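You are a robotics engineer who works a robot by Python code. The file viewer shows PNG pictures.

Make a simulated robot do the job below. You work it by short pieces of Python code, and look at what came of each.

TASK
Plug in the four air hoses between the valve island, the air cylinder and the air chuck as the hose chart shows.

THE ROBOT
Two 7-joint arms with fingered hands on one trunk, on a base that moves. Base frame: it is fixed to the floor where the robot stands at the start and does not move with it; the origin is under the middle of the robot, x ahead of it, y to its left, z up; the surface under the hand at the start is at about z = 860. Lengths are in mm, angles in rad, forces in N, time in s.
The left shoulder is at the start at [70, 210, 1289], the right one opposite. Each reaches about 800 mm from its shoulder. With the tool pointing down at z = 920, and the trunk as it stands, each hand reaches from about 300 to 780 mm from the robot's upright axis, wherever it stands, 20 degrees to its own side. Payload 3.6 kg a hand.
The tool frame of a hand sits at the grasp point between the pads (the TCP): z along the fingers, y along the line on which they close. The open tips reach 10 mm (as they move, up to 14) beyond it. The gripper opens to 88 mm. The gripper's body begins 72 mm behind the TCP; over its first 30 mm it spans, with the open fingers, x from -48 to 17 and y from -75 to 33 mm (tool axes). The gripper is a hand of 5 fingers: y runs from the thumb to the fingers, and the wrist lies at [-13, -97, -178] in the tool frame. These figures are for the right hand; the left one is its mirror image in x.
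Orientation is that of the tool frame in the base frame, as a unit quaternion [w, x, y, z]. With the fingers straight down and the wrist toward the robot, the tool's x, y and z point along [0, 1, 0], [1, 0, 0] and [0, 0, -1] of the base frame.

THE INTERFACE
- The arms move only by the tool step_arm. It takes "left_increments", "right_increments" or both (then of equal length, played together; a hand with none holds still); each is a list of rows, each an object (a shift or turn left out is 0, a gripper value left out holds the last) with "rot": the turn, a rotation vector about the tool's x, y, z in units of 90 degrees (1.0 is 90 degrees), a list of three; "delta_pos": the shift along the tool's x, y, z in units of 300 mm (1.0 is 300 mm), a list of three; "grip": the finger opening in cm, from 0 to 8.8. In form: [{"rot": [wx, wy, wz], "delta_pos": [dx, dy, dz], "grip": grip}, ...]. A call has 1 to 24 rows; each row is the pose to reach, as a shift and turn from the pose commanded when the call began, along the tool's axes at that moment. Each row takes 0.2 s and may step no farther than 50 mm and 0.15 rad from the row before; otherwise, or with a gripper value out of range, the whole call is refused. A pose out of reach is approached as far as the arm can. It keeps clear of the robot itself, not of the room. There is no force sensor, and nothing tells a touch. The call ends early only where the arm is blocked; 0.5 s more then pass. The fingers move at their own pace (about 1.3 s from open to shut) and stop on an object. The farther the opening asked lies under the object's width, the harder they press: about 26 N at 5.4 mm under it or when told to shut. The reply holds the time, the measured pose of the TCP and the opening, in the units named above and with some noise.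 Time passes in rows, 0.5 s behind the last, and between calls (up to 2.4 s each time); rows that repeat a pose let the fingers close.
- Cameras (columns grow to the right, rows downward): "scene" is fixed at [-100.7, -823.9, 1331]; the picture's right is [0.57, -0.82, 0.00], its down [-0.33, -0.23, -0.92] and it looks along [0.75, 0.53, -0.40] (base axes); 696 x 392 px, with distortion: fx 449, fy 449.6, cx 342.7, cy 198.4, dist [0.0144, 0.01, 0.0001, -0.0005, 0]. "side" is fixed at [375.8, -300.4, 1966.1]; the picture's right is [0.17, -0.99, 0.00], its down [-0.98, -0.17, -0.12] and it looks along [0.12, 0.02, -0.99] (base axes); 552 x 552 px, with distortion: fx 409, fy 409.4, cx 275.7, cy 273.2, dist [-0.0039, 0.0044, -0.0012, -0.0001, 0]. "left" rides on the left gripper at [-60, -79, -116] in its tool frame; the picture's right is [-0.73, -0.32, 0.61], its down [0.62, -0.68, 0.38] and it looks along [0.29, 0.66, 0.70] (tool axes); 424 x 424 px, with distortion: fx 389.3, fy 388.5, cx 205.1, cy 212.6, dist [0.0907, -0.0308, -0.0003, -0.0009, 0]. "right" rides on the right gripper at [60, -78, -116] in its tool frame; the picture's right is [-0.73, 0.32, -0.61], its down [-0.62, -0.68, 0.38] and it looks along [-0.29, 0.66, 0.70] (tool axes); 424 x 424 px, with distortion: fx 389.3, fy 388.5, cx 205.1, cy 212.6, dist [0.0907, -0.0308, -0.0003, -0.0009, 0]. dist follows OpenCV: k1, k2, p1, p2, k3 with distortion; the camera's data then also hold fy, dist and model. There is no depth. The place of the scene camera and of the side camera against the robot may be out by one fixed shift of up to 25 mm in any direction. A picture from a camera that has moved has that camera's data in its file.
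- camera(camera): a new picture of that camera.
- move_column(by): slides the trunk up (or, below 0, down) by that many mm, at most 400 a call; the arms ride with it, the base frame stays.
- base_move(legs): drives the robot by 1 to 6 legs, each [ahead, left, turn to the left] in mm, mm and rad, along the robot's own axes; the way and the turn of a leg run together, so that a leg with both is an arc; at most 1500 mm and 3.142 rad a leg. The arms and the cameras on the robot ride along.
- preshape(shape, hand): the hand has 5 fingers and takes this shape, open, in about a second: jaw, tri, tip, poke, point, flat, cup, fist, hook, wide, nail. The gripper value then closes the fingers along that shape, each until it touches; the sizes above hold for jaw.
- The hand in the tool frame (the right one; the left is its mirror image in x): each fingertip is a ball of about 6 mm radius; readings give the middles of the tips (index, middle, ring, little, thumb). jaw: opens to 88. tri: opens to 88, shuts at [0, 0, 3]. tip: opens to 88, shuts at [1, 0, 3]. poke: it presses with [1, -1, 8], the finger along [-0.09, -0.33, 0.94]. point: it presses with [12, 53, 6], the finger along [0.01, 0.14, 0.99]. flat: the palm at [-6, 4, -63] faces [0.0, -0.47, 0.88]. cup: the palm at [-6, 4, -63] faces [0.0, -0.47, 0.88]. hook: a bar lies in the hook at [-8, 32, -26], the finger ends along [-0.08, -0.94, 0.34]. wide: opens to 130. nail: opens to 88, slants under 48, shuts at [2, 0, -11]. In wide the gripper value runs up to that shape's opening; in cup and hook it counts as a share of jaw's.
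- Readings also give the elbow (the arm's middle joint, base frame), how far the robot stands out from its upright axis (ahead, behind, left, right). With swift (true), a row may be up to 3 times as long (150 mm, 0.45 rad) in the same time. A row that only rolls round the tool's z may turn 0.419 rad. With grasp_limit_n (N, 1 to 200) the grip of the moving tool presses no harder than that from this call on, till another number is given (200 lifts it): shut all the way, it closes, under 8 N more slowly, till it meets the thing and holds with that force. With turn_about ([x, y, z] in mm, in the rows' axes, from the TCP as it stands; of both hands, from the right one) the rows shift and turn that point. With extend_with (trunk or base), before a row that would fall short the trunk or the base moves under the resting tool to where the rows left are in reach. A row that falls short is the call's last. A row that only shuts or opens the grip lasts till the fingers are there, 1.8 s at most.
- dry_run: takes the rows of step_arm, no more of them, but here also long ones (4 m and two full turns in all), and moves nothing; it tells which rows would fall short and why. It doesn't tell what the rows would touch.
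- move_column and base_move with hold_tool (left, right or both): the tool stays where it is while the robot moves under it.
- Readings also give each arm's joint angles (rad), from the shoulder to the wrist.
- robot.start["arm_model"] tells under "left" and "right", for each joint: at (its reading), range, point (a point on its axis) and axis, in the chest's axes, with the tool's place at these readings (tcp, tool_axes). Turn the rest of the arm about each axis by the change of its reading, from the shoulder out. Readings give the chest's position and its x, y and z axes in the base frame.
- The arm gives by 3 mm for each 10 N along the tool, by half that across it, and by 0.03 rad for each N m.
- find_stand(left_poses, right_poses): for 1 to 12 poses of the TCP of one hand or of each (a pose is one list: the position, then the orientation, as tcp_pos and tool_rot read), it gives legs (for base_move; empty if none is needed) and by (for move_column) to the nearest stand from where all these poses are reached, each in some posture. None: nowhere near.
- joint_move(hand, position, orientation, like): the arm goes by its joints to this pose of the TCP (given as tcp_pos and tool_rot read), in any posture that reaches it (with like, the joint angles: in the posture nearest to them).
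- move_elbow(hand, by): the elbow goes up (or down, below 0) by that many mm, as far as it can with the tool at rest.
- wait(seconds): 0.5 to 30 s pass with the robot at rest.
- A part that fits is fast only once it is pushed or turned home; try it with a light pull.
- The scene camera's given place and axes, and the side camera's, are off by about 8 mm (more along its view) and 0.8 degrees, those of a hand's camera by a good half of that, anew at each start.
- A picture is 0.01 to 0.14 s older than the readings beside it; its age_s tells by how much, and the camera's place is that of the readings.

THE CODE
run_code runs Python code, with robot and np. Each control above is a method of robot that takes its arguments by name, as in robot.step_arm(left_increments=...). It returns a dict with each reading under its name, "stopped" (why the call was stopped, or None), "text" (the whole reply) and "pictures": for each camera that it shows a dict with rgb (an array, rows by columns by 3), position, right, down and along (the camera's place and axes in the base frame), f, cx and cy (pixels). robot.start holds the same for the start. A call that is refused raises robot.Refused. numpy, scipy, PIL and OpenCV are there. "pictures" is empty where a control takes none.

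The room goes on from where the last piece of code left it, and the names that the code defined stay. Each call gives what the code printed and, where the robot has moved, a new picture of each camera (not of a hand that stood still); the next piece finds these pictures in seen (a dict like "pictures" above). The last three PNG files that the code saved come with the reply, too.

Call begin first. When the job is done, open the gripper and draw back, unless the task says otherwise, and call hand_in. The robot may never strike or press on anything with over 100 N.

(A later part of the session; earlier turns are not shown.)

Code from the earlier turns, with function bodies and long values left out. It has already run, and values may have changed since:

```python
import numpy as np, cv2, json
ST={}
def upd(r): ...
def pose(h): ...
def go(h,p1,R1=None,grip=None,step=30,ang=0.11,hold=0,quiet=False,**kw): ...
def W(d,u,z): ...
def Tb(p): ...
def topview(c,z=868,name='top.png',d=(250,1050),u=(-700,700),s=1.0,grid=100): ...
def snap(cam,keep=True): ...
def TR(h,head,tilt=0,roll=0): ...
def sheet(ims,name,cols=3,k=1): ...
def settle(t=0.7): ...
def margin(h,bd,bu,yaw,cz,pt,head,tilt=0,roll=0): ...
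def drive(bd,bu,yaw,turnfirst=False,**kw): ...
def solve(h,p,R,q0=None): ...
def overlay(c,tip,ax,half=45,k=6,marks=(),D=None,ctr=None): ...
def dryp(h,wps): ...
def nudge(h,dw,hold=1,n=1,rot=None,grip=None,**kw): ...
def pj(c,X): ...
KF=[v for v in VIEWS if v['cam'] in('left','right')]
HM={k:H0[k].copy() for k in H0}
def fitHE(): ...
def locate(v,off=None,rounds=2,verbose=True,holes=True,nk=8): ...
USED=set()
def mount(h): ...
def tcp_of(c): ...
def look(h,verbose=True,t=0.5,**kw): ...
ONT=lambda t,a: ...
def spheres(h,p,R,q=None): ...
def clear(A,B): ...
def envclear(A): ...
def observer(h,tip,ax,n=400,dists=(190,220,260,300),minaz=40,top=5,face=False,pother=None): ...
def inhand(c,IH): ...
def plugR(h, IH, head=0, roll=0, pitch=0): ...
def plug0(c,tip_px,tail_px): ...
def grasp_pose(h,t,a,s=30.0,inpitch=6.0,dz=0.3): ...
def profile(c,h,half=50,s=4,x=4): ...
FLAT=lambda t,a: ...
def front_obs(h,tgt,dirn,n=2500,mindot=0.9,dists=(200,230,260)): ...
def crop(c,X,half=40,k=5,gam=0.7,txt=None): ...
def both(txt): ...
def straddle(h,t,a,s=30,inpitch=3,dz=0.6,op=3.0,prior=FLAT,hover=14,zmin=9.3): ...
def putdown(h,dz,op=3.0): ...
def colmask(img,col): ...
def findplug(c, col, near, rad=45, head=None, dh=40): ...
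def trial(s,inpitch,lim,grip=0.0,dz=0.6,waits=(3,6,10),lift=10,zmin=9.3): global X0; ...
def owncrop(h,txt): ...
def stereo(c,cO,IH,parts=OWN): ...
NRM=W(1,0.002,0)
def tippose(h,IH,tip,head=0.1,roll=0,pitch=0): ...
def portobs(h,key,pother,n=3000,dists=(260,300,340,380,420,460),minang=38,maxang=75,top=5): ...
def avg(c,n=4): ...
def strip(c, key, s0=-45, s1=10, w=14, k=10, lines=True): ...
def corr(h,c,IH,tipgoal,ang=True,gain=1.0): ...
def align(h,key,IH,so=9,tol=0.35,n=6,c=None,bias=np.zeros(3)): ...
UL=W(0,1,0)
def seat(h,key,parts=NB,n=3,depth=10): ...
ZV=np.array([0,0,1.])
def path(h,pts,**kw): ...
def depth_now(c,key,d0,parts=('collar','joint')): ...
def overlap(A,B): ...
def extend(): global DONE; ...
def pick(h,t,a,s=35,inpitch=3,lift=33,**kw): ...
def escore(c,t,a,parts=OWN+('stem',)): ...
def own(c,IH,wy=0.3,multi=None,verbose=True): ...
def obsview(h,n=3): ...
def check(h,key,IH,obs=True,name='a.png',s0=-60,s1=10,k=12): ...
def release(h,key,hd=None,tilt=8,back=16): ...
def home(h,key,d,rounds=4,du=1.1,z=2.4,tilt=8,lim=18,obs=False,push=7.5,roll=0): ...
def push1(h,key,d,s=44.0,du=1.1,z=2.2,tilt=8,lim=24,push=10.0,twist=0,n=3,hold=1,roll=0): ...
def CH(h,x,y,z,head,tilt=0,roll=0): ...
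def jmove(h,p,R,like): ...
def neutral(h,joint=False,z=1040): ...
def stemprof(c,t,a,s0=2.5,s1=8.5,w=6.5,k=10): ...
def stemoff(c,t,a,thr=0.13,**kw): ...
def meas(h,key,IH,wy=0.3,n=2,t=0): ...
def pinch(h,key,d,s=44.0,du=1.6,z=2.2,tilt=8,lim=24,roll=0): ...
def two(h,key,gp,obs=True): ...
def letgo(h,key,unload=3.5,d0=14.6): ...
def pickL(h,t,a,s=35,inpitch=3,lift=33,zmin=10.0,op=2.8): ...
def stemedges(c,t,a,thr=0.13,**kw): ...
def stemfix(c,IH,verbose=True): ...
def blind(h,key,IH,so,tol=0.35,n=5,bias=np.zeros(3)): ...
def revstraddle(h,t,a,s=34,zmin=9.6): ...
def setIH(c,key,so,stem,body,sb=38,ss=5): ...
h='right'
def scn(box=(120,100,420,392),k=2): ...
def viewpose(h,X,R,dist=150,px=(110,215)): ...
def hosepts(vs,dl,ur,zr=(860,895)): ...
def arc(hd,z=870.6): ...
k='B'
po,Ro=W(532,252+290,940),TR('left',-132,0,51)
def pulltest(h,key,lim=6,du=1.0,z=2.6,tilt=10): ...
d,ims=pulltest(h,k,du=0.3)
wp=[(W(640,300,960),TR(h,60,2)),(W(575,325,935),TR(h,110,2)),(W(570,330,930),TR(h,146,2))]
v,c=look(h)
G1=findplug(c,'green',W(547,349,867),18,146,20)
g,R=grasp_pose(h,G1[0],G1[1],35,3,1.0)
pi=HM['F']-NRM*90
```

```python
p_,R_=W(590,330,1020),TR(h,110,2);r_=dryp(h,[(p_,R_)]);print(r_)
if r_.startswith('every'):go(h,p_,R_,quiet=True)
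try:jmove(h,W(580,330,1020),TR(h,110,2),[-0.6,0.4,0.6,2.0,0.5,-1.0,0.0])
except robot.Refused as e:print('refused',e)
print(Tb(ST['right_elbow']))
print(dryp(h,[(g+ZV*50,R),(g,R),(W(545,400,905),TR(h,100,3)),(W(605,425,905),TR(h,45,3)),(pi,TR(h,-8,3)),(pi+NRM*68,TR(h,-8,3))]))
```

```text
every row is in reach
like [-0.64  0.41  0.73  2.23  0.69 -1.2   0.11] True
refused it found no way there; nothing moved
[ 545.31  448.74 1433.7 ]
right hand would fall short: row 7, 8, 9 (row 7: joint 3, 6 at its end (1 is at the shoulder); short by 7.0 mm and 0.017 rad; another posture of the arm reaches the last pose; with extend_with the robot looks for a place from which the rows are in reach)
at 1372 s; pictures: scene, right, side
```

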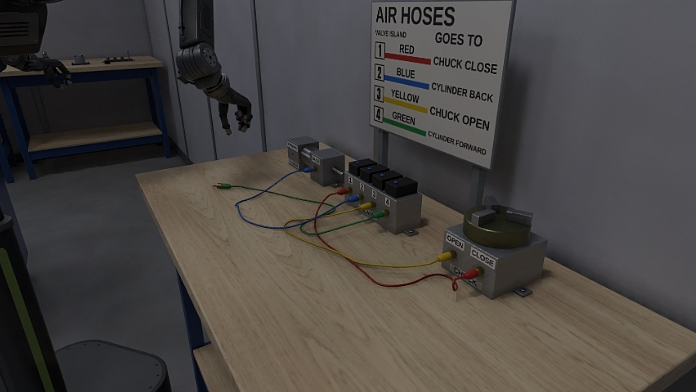

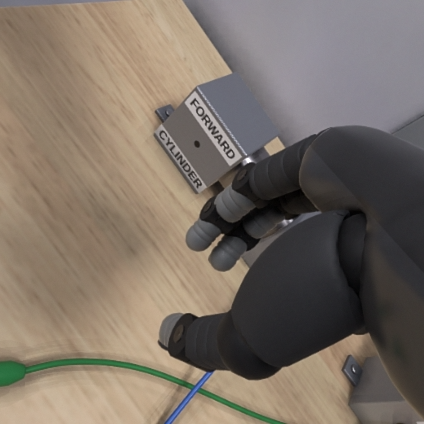

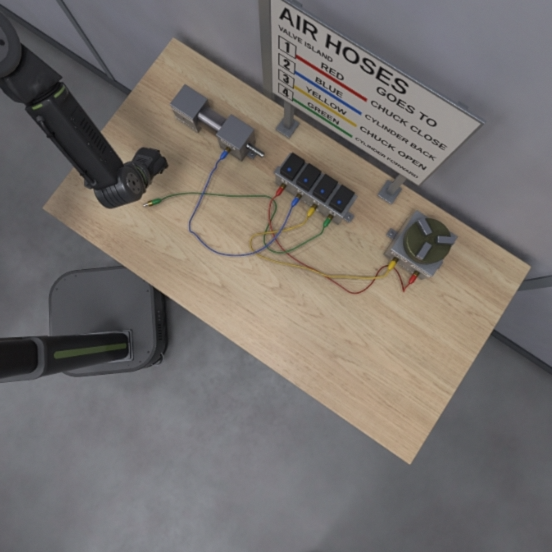

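```python
p_,R_=W(595,237,1030),TR(h,40,0);r_=dryp(h,[(p_,R_)]);print(r_)
if r_.startswith('every'):go(h,p_,R_,quiet=True)
print(ST['right_joint angles'])
try:jmove(h,W(520,130,1050),TR(h,50,0),[-0.4,0.3,0.7,2.0,0.0,-1.1,0.4])
except robot.Refused as e:print('refused',e)
print(Tb(ST['right_elbow']))
print(dryp(h,[(W(570,300,960),TR(h,110,2)),(g+ZV*50,R),(g,R),(W(545,400,905),TR(h,100,3)),(W(605,425,905),TR(h,45,3)),(pi,TR(h,-8,3)),(pi+NRM*68,TR(h,-8,3))]))
```

```text
every row is in reach
[1.986, 0.365, 2.426, 2.201, 0.058, -0.545, -2.157]
like [-0.95  0.29  1.08  2.28  0.43 -1.35  0.92] True
right [ 520.09  129.1  1049.9 ] [-0.955, 0.279, 1.073, 2.288, 0.424, -1.347, 0.929]
[ 149.94  144.82 1193.6 ]
right hand would fall short: row 17, 18, 19 (row 17: the arm would meet the robot's body; short by 28.0 mm and 0.297 rad; another posture of the arm reaches the last pose; with extend_with the robot looks for a place from which the rows are in reach)
at 1380 s; pictures: scene, right, side
```

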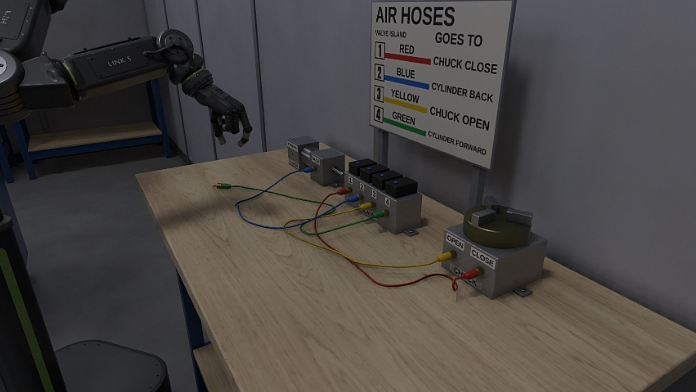

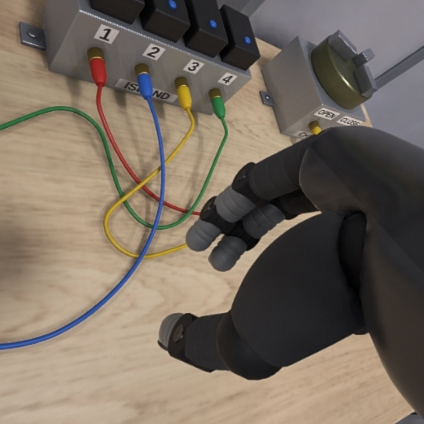

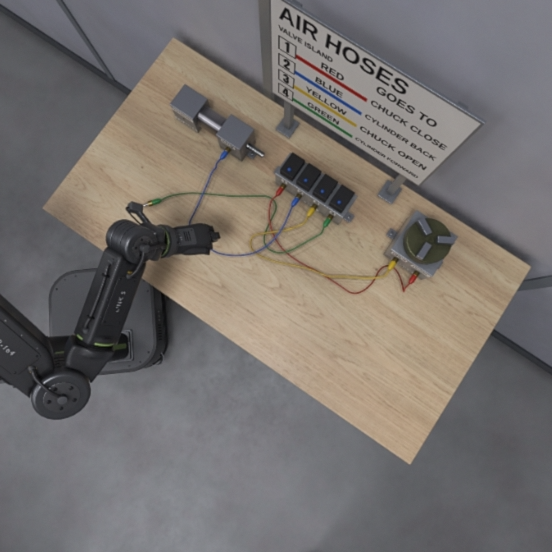

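```python
go(h,W(570,300,960),TR(h,110,2),quiet=True);go(h,g+ZV*55,R);print(Tb(ST['right_elbow']))
for mid in [[(560,400,100),(660,430,70),(700,410,30)],[(560,390,110),(680,400,80),(700,380,30)],[(570,380,110),(690,360,70),(700,340,20)]]:
    print(mid,dryp(h,[(g,R)]+[(W(d_,u_,905),TR(h,hd,3)) for d_,u_,hd in mid]+[(pi+NRM*10,TR(h,-8,3)),(pi+NRM*68,TR(h,-8,3))]))
```

```text
right at [640.9  83.8 922.5] err [-1.97 -0.32 -1.39] [-0.2  -0.05  0.12] open 27.3 q [-0.95  0.85  0.41  1.91  1.28 -0.56 -0.45]
[ 301.61  100.42 1236.4 ]
[(560, 400, 100), (660, 430, 70), (700, 410, 30)] every row is in reach
[(560, 390, 110), (680, 400, 80), (700, 380, 30)] every row is in reach
[(570, 380, 110), (690, 360, 70), (700, 340, 20)] every row is in reach
at 1385 s; pictures: scene, right, side
```

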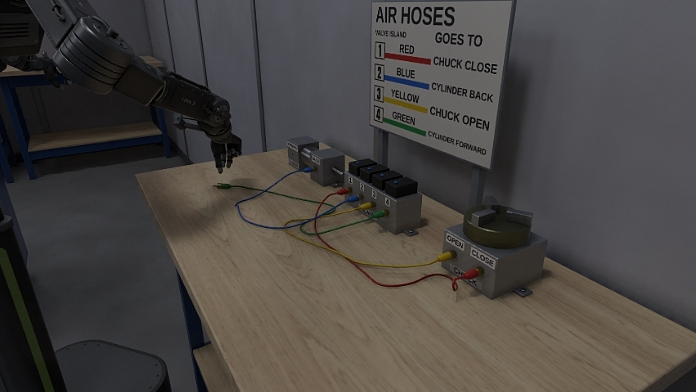

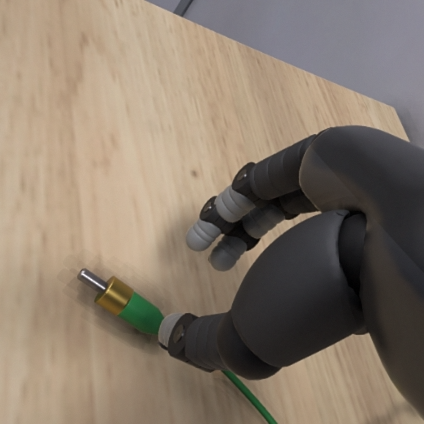

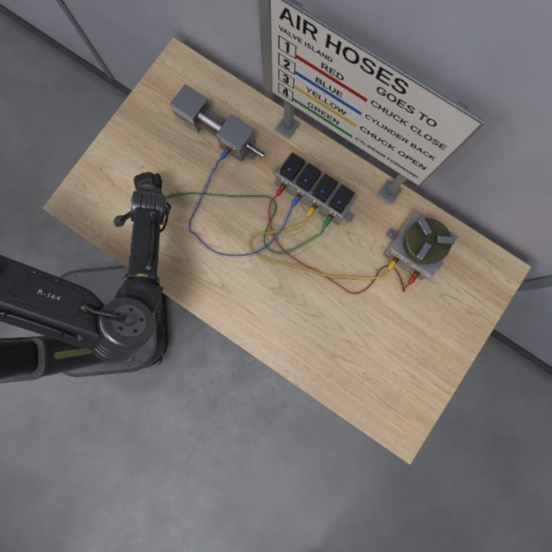

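```python
out=pickL(h,G1[0],G1[1],inpitch=3,zmin=9.2)
if out:IH,ims=out;sheet(ims,'a.png',3)
```

```text
hover: plug [521.98 364.18 867.93] (np.float64(143.0), np.float64(1.3)) e 0.06 moved 0.1
down: tcp [550.13 343.55 869.67] err [-0.11 -0.5  -0.47] plug in hand [34.68 -0.4   4.21] [1.   0.   0.05] e 0.08
closed 9.0 [[8.2, 9.0, 4.0], [-7.6, 10.0, 2.9], [-0.2, -12.8, 3.1]]
own [34.52 -3.55  5.12] [0.996, -0.073, 0.046] grip pt [ 0.  -1.   3.5] score 0.80
  stem off -0.26 [-3.21, 2.69]
opening 8.2
at 1396 s; pictures: scene, right, side, a.png
```

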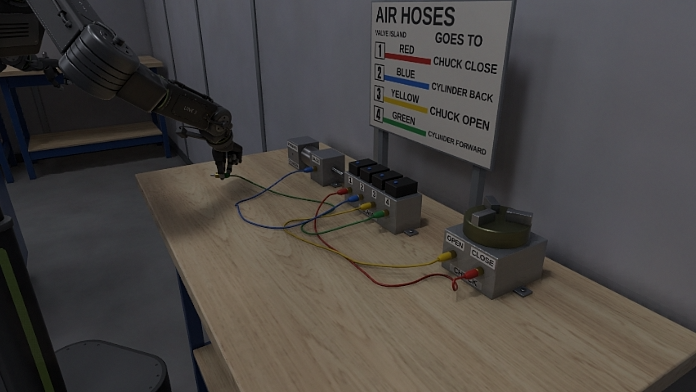

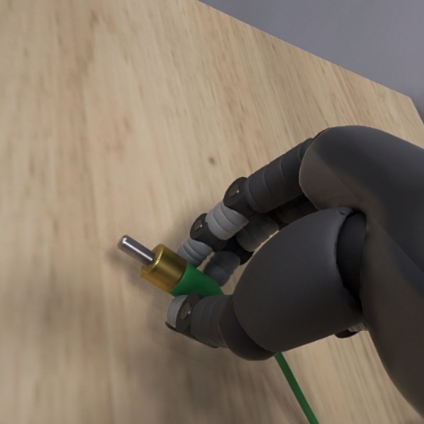

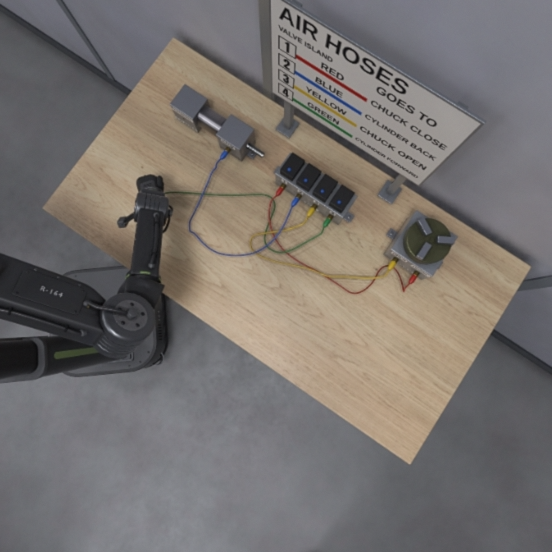

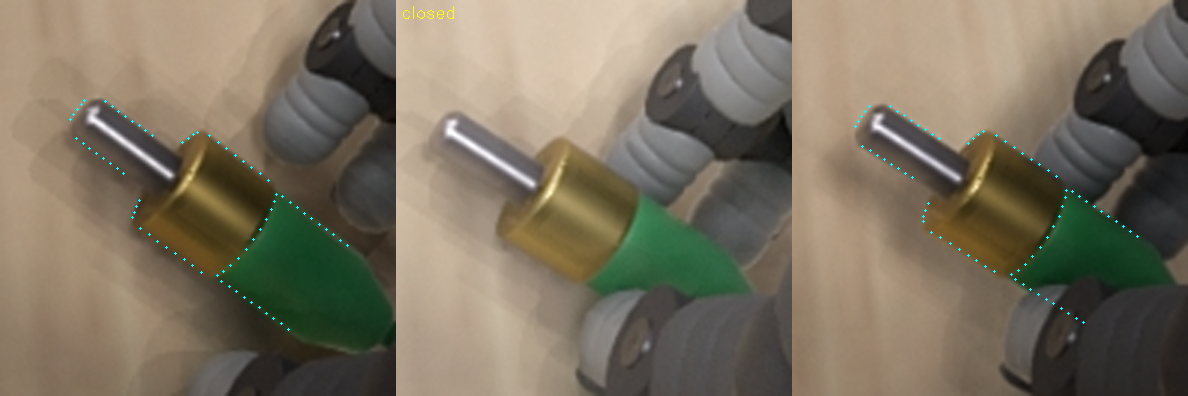

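```python
k='F'
wp=[(W(560,425,903),plugR(h,IH,105)),(W(650,440,905),plugR(h,IH,72)),(W(695,412,905),plugR(h,IH,33)),tippose(h,IH,HM[k]-NRM*48)]
r_=dryp(h,wp+[(wp[-1][0]+NRM*60,wp[-1][1])]);print(r_)
if r_.startswith('every'):
    for i,(p_,R_) in enumerate(wp):
        r_=dryp(h,wp[i:])
        if not r_.startswith('every'):print(r_);break
        go(h,p_,R_,step=12,ang=0.08,quiet=True);print(ST['right_joint angles'],Tb(ST['right_elbow']))
c,IH,t,a=meas(h,k,IH,t=0.5);sheet([overlay(c,t,a,66,4)],'a.png',1)
topview(snap('side',False),z=865,name='t3.png',d=(400,850),u=(-200,550),s=1.4);
```

```text
every row is in reach
right at [686.5 152.5 905.7] err [ 0.68 -2.01  2.7 ] [ 0.19 -0.07 -0.35] open 8.2 q [-0.48  0.21  0.31  2.05  0.13 -1.01  0.4 ]
[-0.48, 0.206, 0.312, 2.053, 0.129, -1.014, 0.398] [ 212.18  243.85 1093.  ]
[-0.106, 0.183, 0.25, 1.772, -0.272, -1.265, 0.923] [ 289.69  324.56 1071.1 ]
[0.278, -0.017, 0.546, 1.445, -0.752, -1.421, 1.244] [ 340.09  435.33 1081.3 ]
[0.656, -0.159, 1.042, 1.201, -1.279, -1.408, 1.593] [ 386.91  521.17 1138.  ]
own [35.33 -4.39  2.79] [0.997, -0.079, 0.021] grip pt [ 0.  -1.6  2. ] score 0.69
  stem off -0.15 [-3.17, 2.87]
  tip-hole [-46.55   0.     3.25] head/pitch [0.9 1.6] n 927
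at 1407 s; pictures: scene, right, side, a.png, t3.png
```

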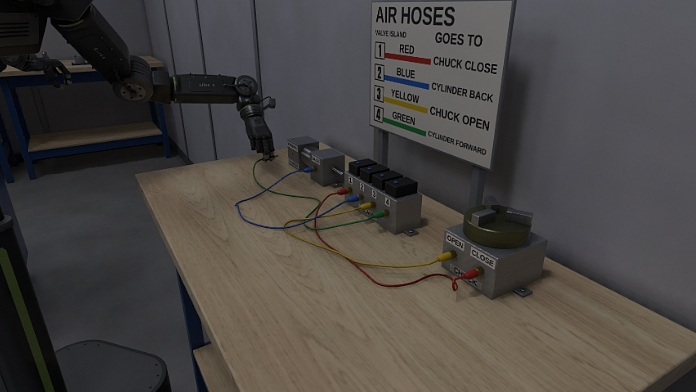

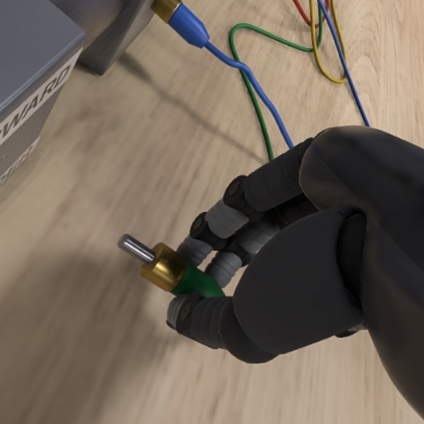

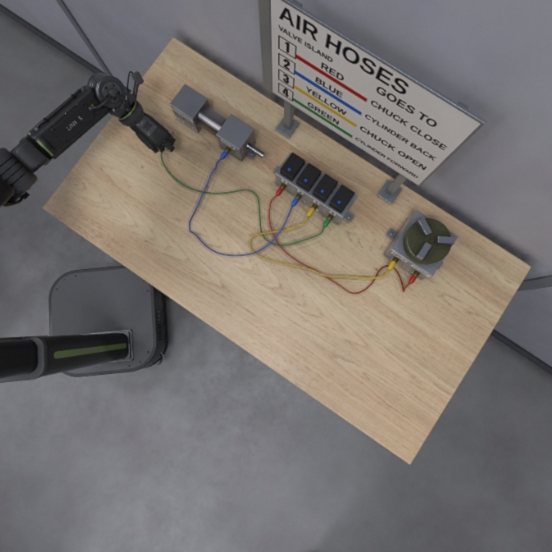

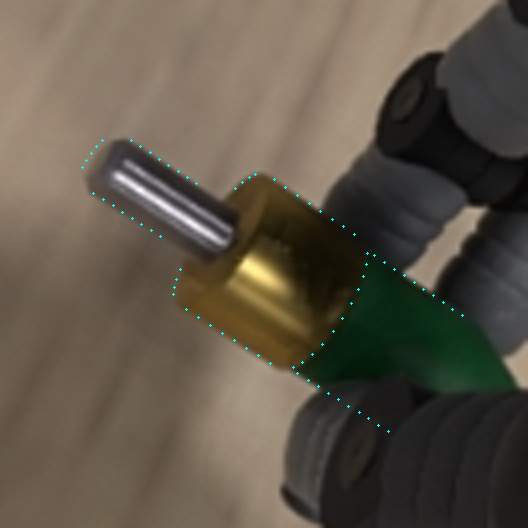

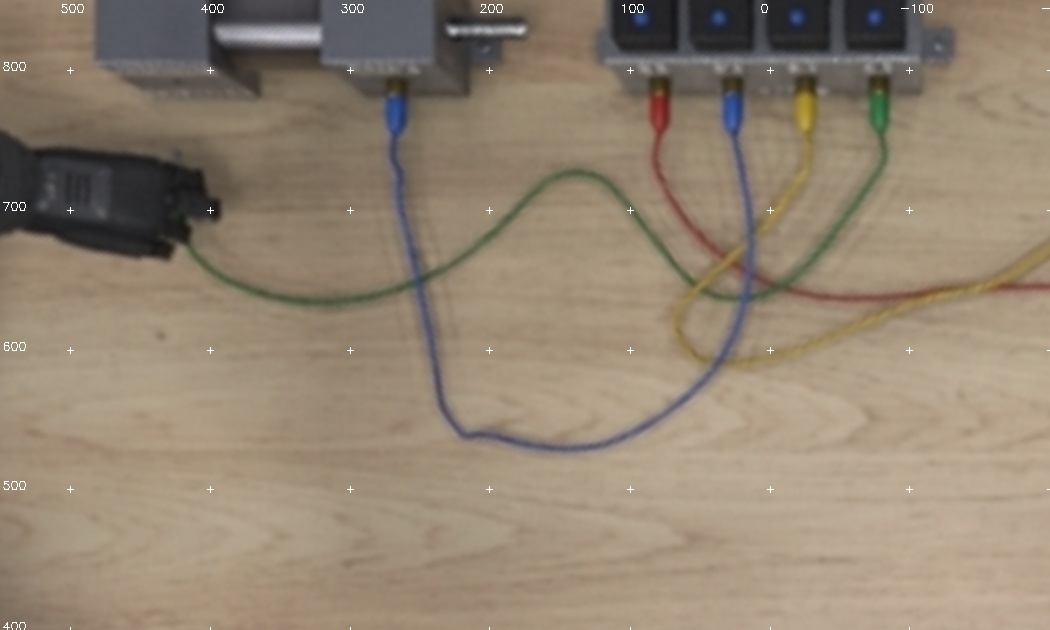

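```python
upd(robot.move_elbow(hand=h,by=65));print(ST['right_joint angles'],Tb(ST['right_elbow']))
po,Ro=W(532,402+290,940),TR('left',-132,0,51);pm=W(440,830,985)
r_=dryp('left',[(pm,Ro),(po,Ro)]);print(r_)
A=spheres('left',po,Ro,solve('left',po,Ro)[1]);B=spheres('right',*pose('right'),np.array(ST['right_joint angles']));cl=clear(A,B);print(cl,envclear(A))
if r_.startswith('every') and cl>50:
    go('left',pm,Ro,quiet=True);go('left',po,Ro,quiet=True)
c,IH=align(h,k,IH,so=20,tol=0.8,n=2)
c,IH=align(h,k,IH,so=12.5,tol=0.4,n=3)
c,ims=check(h,k,IH,obs=True,name='a.png')
```

```text
[0.976, -0.236, 1.606, 1.197, -1.765, -1.068, 1.58] [ 416.95  569.81 1200.2 ]
every row is in reach
149.33938425409264 100.9465319455551
own [35.26 -5.17  4.19] [0.994, -0.097, 0.049] grip pt [ 0.  -1.7  2.4] score 0.65
  stem off -0.20 [-3.19, 2.78]
  tip-hole [-45.61  -0.02   1.68] head/pitch [ 1.8 -0. ] n 902
own [35.26 -5.09  4.37] [0.994, -0.096, 0.053] grip pt [ 0.  -1.7  2.5] score 0.64
  stem off -0.15 [-3.17, 2.86]
  tip-hole [-21.04   1.86   0.01] head/pitch [ 0.2 -0.5] n 658
own [35.24 -5.05  4.37] [0.994, -0.096, 0.051] grip pt [ 0.  -1.7  2.6] score 0.68
  stem off -0.15 [-3.16, 2.86]
  tip-hole [-21.2   -0.12   0.68] head/pitch [ 0.2 -0.4] n 637
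own [35.25 -5.07  4.36] [0.994, -0.095, 0.052] grip pt [ 0.  -1.7  2.5] score 0.66
  stem off -0.16 [-3.16, 2.85]
  tip-hole [-21.18  -0.12   0.79] head/pitch [ 0.2 -0.4] n 639
own [35.37 -5.25  2.85] [0.995, -0.104, 0.013] grip pt [ 0.  -1.6  2.4] score 0.64
  stem off -0.17 [-3.17, 2.83]
  tip-hole [-11.22  -0.76   1.5 ] head/pitch [0.6 1.8] n 471
own [35.39 -5.21  2.29] [0.995, -0.104, 0.001] grip pt [ 0.  -1.5  2.3] score 0.65
  stem off -0.28 [-3.17, 2.62]
  tip-hole [-11.87   0.57   1.19] head/pitch [-0.2  1. ] n 490
own [35.5  -5.22  3.64] [0.994, -0.1, 0.046] grip pt [ 0.  -1.7  2. ] score 0.64
  stem off -0.26 [-3.18, 2.67]
  tip-hole [-11.23   0.2   -1.55] head/pitch [-0.4 -1.7] n 496
tcp [730.09 400.89 903.41] read [728.41 401.19 904.3 ] tip if no slip [-11.27   0.23  -1.67] n 494 open 8.3 [[7.4, 9.1, 4.2], [-7.0, 10.9, 2.6], [-0.4, -12.9, 3.0]]
at 1419 s; pictures: scene, right, left, side, a.png
```

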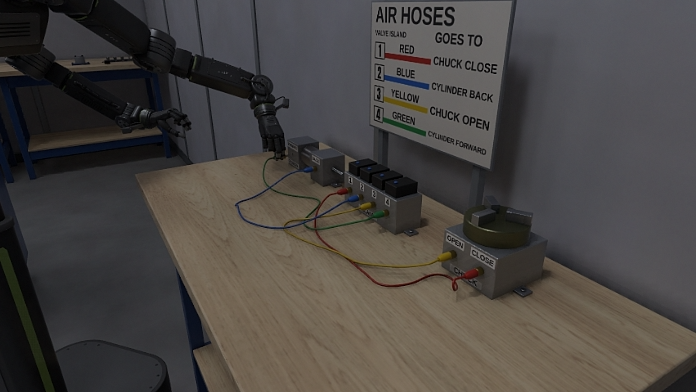

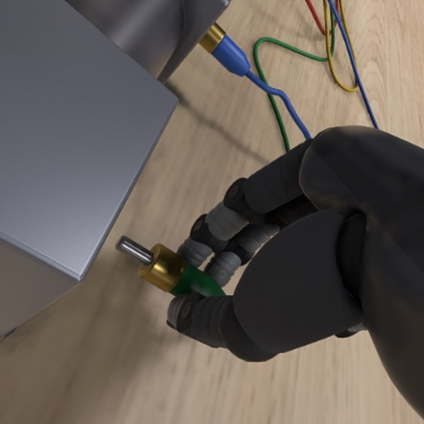

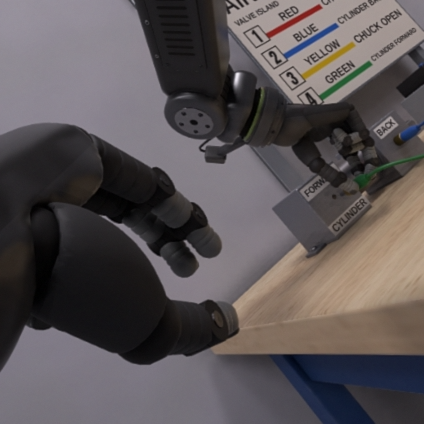

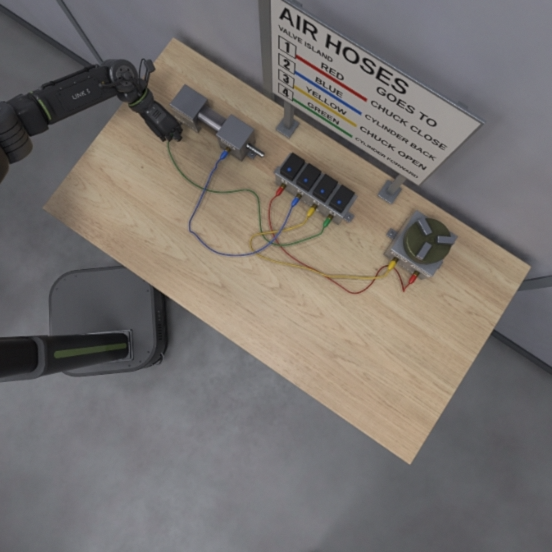

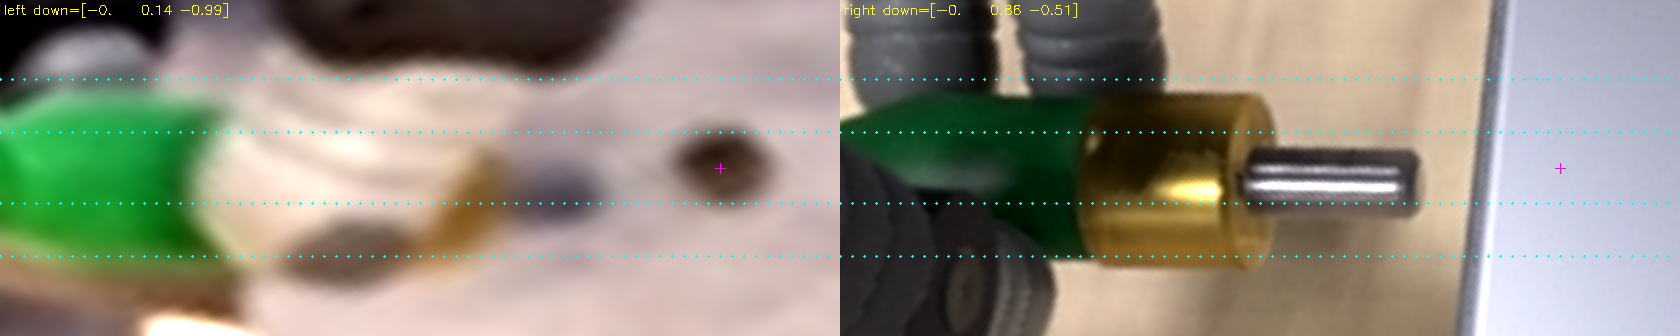

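```python
IH=setIH(c,k,11.6,(0.4,-1.86),(-0.3,-1.7));print(IH)
corr(h,c,IH,HM[k]-NRM*11,ang=True)
c=blind(h,k,IH,11,tol=0.45,n=3)
c,ims=check(h,k,IH,obs=True,name='a.png')
```

```text
{'t': array([35.17, -5.16,  3.69]), 'a': array([ 0.99, -0.12,  0.02])}
  tip-hole [-11.01  -1.39   0.17] n 481
  tip-hole [-10.9   -0.3   -1.36] n 462
  tip-hole [-10.66   0.15  -0.29] n 460
tcp [730.99 401.44 904.85] read [729.36 403.71 905.2 ] tip if no slip [-10.66   0.15  -0.31] n 463 open 8.3 [[7.4, 9.1, 4.2], [-7.0, 10.9, 2.6], [-0.4, -12.9, 3.0]]
at 1421 s; pictures: scene, side, a.png
```

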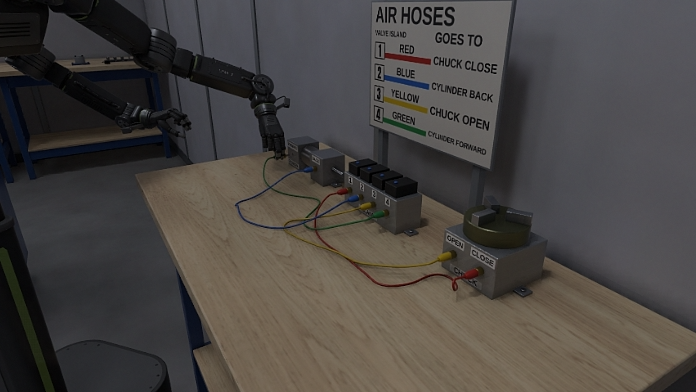

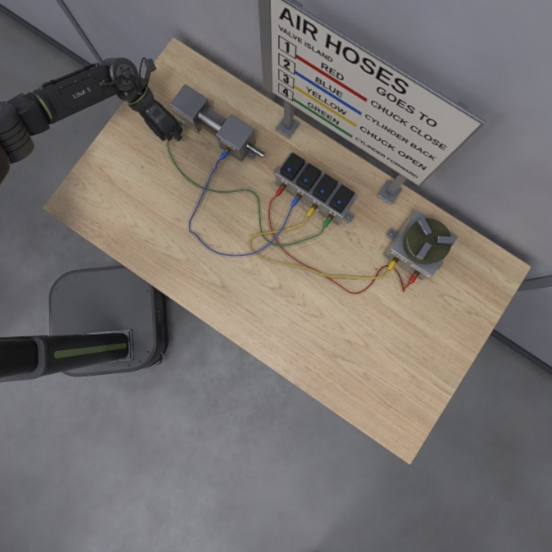

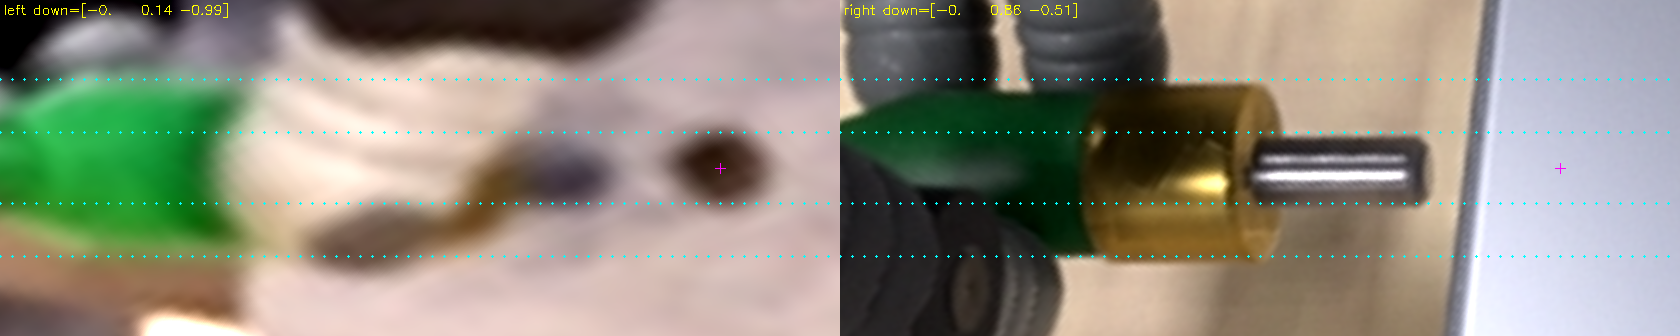

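```python
USED.add(k);o=-UL*0.1+ZV*0.35
path(h,[o+NRM*x for x in(2.5,5,7.5,10,12,14,15.5,15.5)])
c,ims=check(h,k,IH,obs=True,name='a.png')
```

```text
tcp [745.27 402.32 904.86] read [743.73 402.79 905.7 ] tip if no slip [ 3.62  1.01 -0.29] n 304 open 8.3 [[7.4, 9.1, 4.2], [-7.0, 10.9, 2.6], [-0.4, -12.9, 3.0]]
at 1423 s; pictures: scene, right, side, a.png
```

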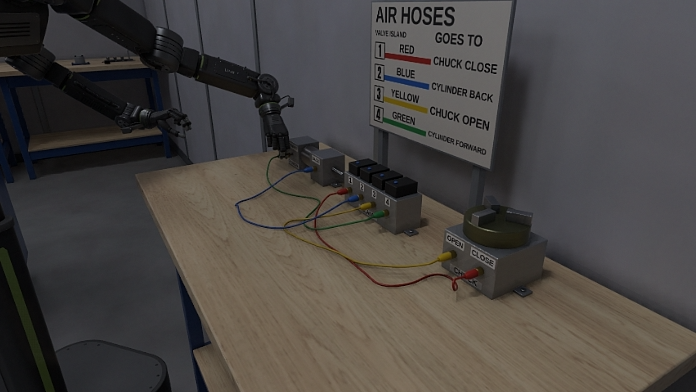

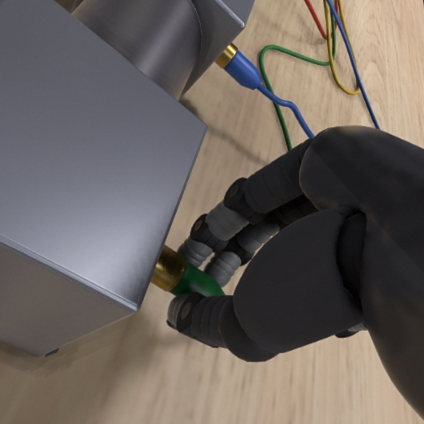

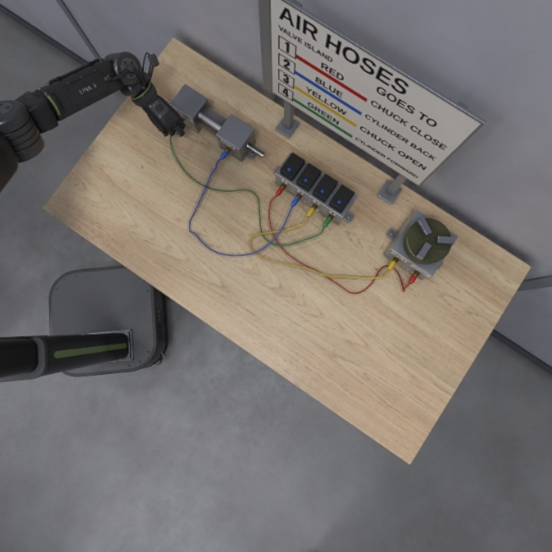

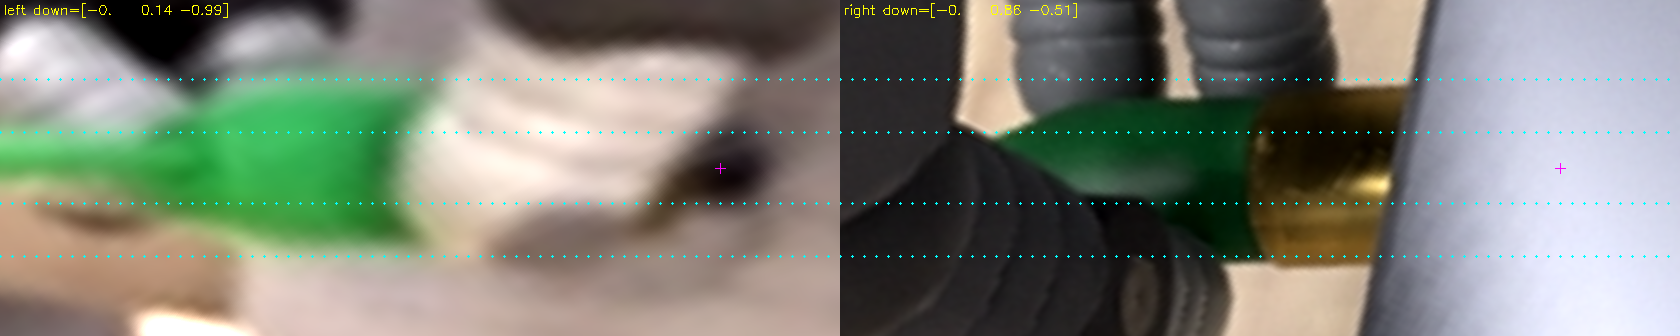

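```python
nudge(h,-UL*1.2+NRM*0.5,hold=0,grasp_limit_n=8)
path(h,[NRM*1.5,NRM*3-ZV*0.3,NRM*4+UL*0.3,NRM*5+ZV*0.3,NRM*6-UL*0.3,NRM*7-ZV*0.3,NRM*8,NRM*8])
c,ims=check(h,k,IH,obs=True,name='b.png')
release(h,k)
v=avg(snap(h,False),2);c=locate(v,verbose=False);d=depth_now(c,k,9.0,('collar','joint','body'))
i0=[strip(c,k,-60,10,14,10),strip(obsview('left'),k,-60,10,14,10)]
if 8<d<11:
    upd(robot.preshape(shape='tip',hand=h));nudge(h,[0,0,0],grip=2.8,hold=1,grasp_limit_n=200)
    gp=pinch(h,k,d,du=1.0,z=1.8,tilt=10)
    c,ims=two(h,k,gp);i0+=ims
sheet(i0,'a.png',2);print(ST['right_joint angles'])
```

```text
tcp [752.37 399.71 905.69] read [751.84 400.66 906.1 ] tip if no slip [10.73 -1.64  0.54] n 230 open 8.8 [[7.3, 8.8, 3.8], [-8.0, 11.6, 3.7], [-0.7, -12.5, 2.5]]
  depth 8.98 [ 0.1 -0.1] e 0.04
tcp-gp [-1.37 -0.44 -0.05] open 6.9 [[1.7, 10.1, 3.7], [0.1, -7.8, 2.3]]
[0.953, -0.182, 1.557, 1.103, -1.735, -0.949, 1.613]
at 1443 s; pictures: scene, right, side, b.png, a.png
```

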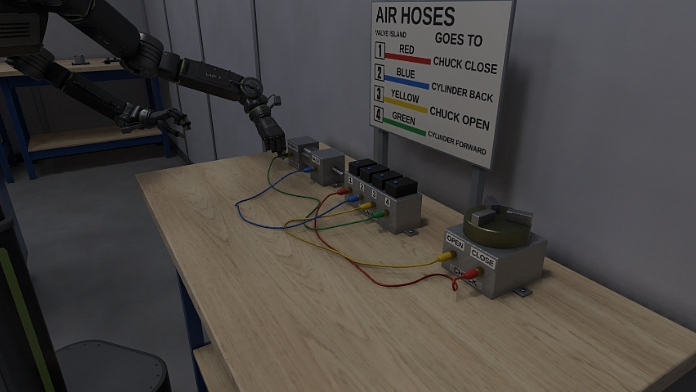

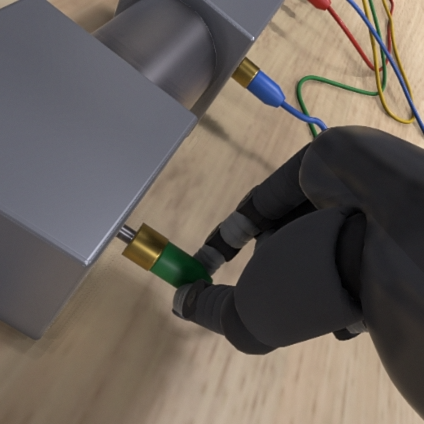

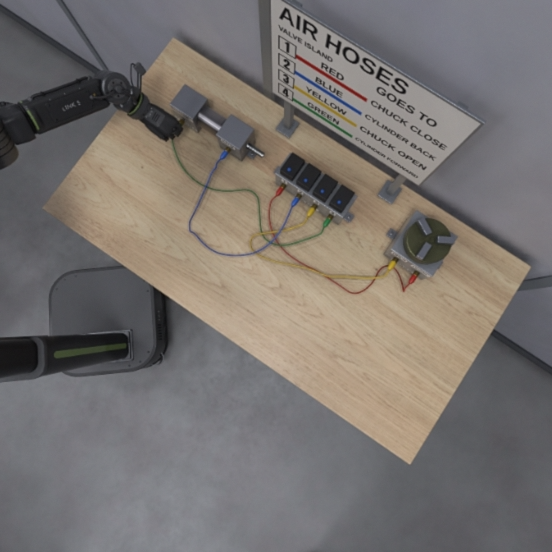

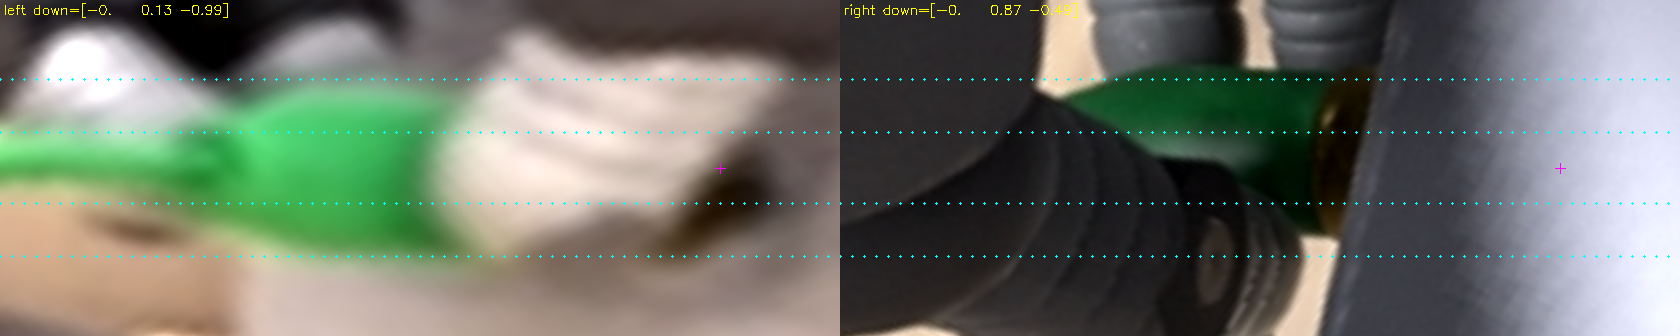

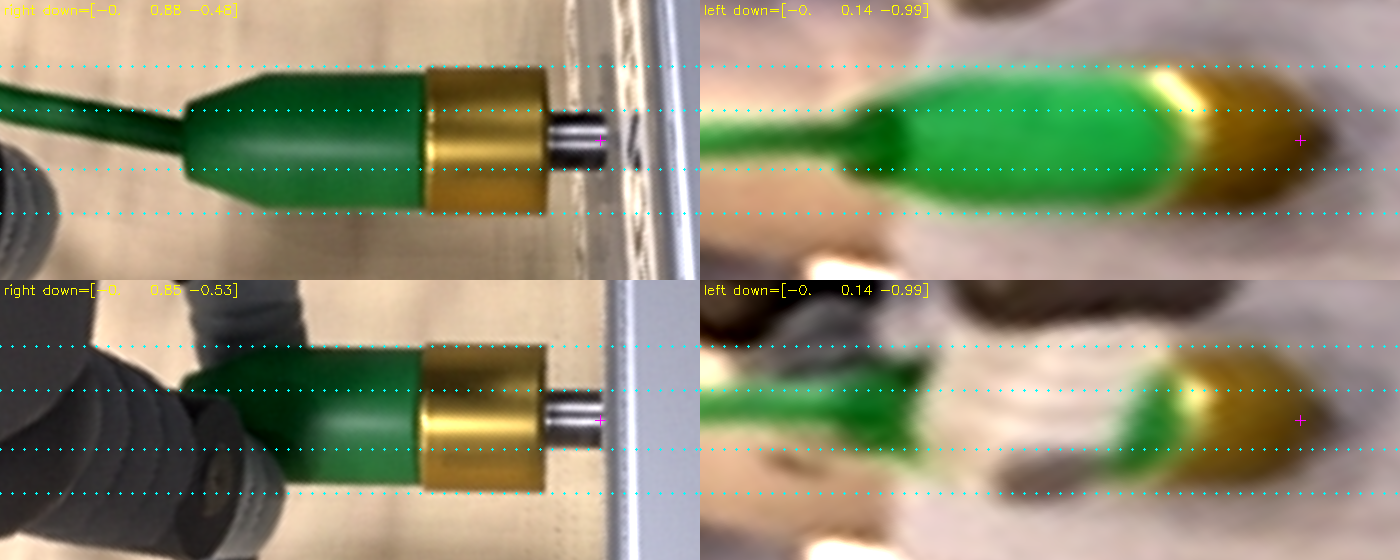

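```python
nudge(h,NRM*5+UL*0.9-ZV*0.7,n=2,hold=1);c,ims=two(h,k,gp);sheet(ims,'a.png',2)
```

```text
tcp-gp [ 1.08 -0.08 -0.96] open 7.0 [[0.0, 11.0, 4.2], [-1.1, -7.9, 2.8]]
at 1443 s; pictures: scene, side, a.png
```

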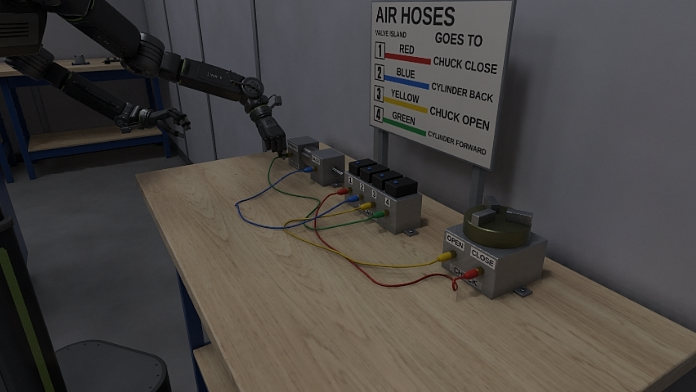

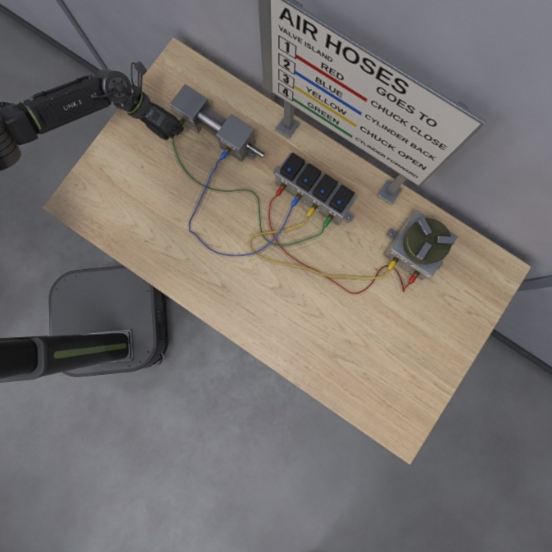

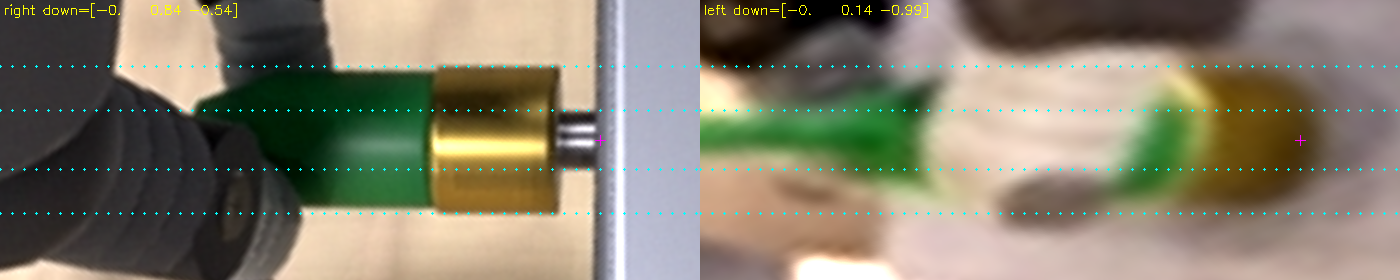

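```python
nudge(h,NRM*4.5,n=2,hold=1);c,ims=two(h,k,gp)
nudge(h,NRM*2,n=1,hold=1);c,i2=two(h,k,gp)
d,im=letgo(h,k,4.5);ims=ims+i2+[im]
if d>14.3:
    d,i3=pulltest(h,k,du=0.3);ims.append(i3[1])
sheet(ims,'a.png',2)
```

```text
tcp-gp [ 5.61  0.25 -1.28] open 7.2 [[0.0, 11.0, 4.2], [-1.0, -7.6, 1.8]]
tcp-gp [ 6.16  0.1  -0.97] open 7.1 [[0.0, 11.0, 4.2], [-0.7, -7.9, 0.4]]
  depth 14.80 [-0.5 -0.4] e 0.09
  opening 11.1 hand moved [-2.69 -0.05  1.  ]
  depth 14.77 [-1.3 -0.2] e 0.08
at 1459 s; pictures: scene, right, side, a.png
```

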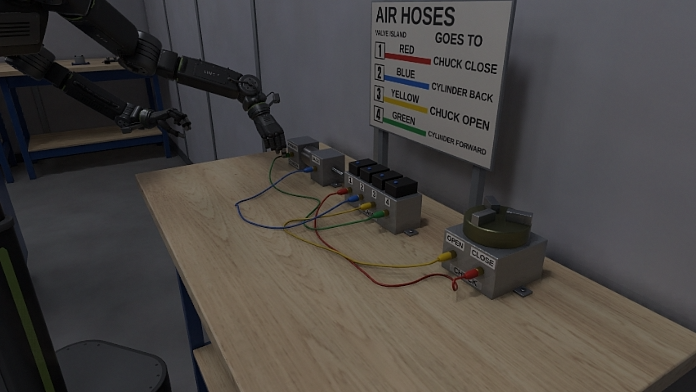

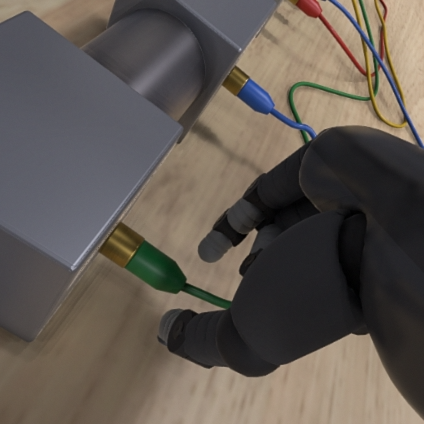

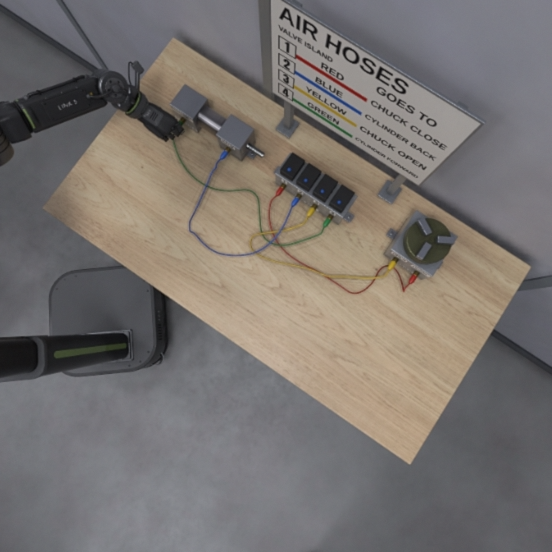

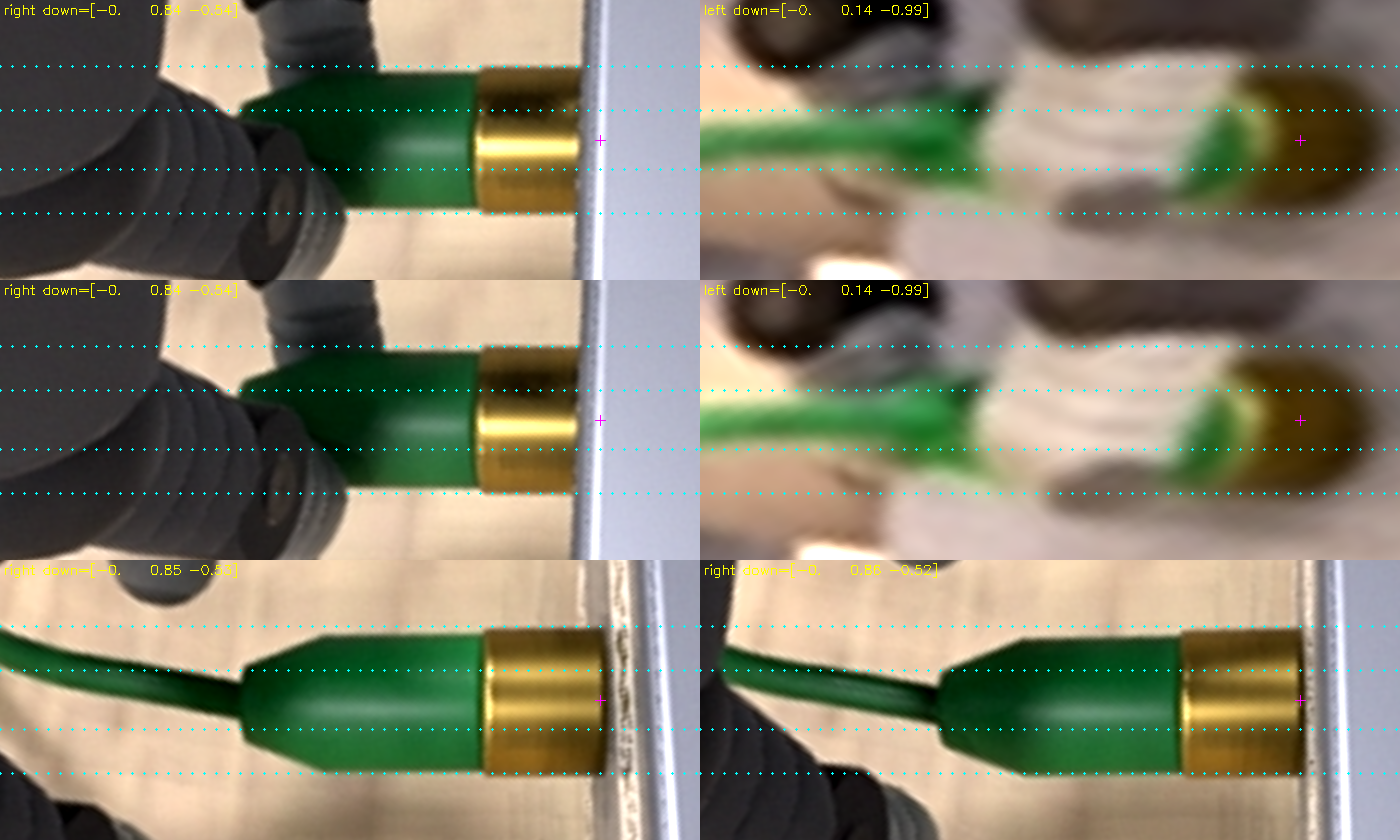

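```python
nudge(h,-NRM*25+ZV*55,n=3,hold=0)
go('left',pm,Ro,quiet=True);neutral('left',z=1070)
p_,R_=W(670,300,985),TR(h,10,8);print(dryp(h,[(p_,R_)]));go(h,p_,R_)
drive(62,235,40)
print(ST['right_joint angles'],Tb(ST['right_elbow']))
p_,R_=HM['2']-NRM*62+ZV*40,TR(h,4,10);r_=dryp(h,[(p_,R_),(p_-ZV*38+NRM*43,R_),(p_-UL*100,R_),(p_-UL*100-ZV*38+NRM*43,R_)]);print(r_)
if r_.startswith('every'):
    go(h,p_,R_);settle(0.5);v=avg(snap(h,False),3);c=locate(v);ims=[]
    for key in '1234':
        if pj(c,HM[key]-NRM*12)[1]:print(key,end='');depth_now(c,key,14.6,('collar','joint','body'));ims.append(strip(c,key,-60,10,14,8))
    sheet(ims,'a.png',2)
```

```text
every row is in reach
left at [ 624.2  802.1 1070.8] err [2.56 0.57 0.8 ] [ 0.12 -0.21  0.07] open 18.5 q [-0.27  0.25  0.12  2.34  0.1  -1.    0.2 ]
every row is in reach
right at [731.3  -5.8 985.6] err [-2.78 -0.94  0.6 ] [-0.13  0.16  0.1 ] open 27.5 q [ 1.35 -0.21  2.05  1.8  -1.47 -0.49  0.6 ]
base [ 61.94 237.14  39.74] L [ 234.75  733.05 1072.8 ] R [662.63  38.67 985.  ]
[1.354, -0.209, 2.046, 1.799, -1.464, -0.494, 0.6] [ 451.14  339.23 1292.4 ]
every row is in reach
right at [ 660.3 -275.9  944.4] err [-0.63  0.8   2.39] [0.09 0.19 0.03] open 27.5 q [ 1.28 -0.01  2.08  1.44 -1.86 -0.48  1.1 ]
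loc n 369 e 0.57 holes [] 0.00 dC [ 1.31 -1.09 -0.26] dR [-0.13  0.02  0.01]
1  depth 20.49 [-0.  0.] e 0.00
2  depth 14.66 [-0.2 -0.2] e 0.06
3  depth 14.61 [-0.  -0.3] e 0.09
4  depth 14.36 [ 0.5 -1.2] e 0.07
at 1473 s; pictures: scene, right, left, side, a.png
```

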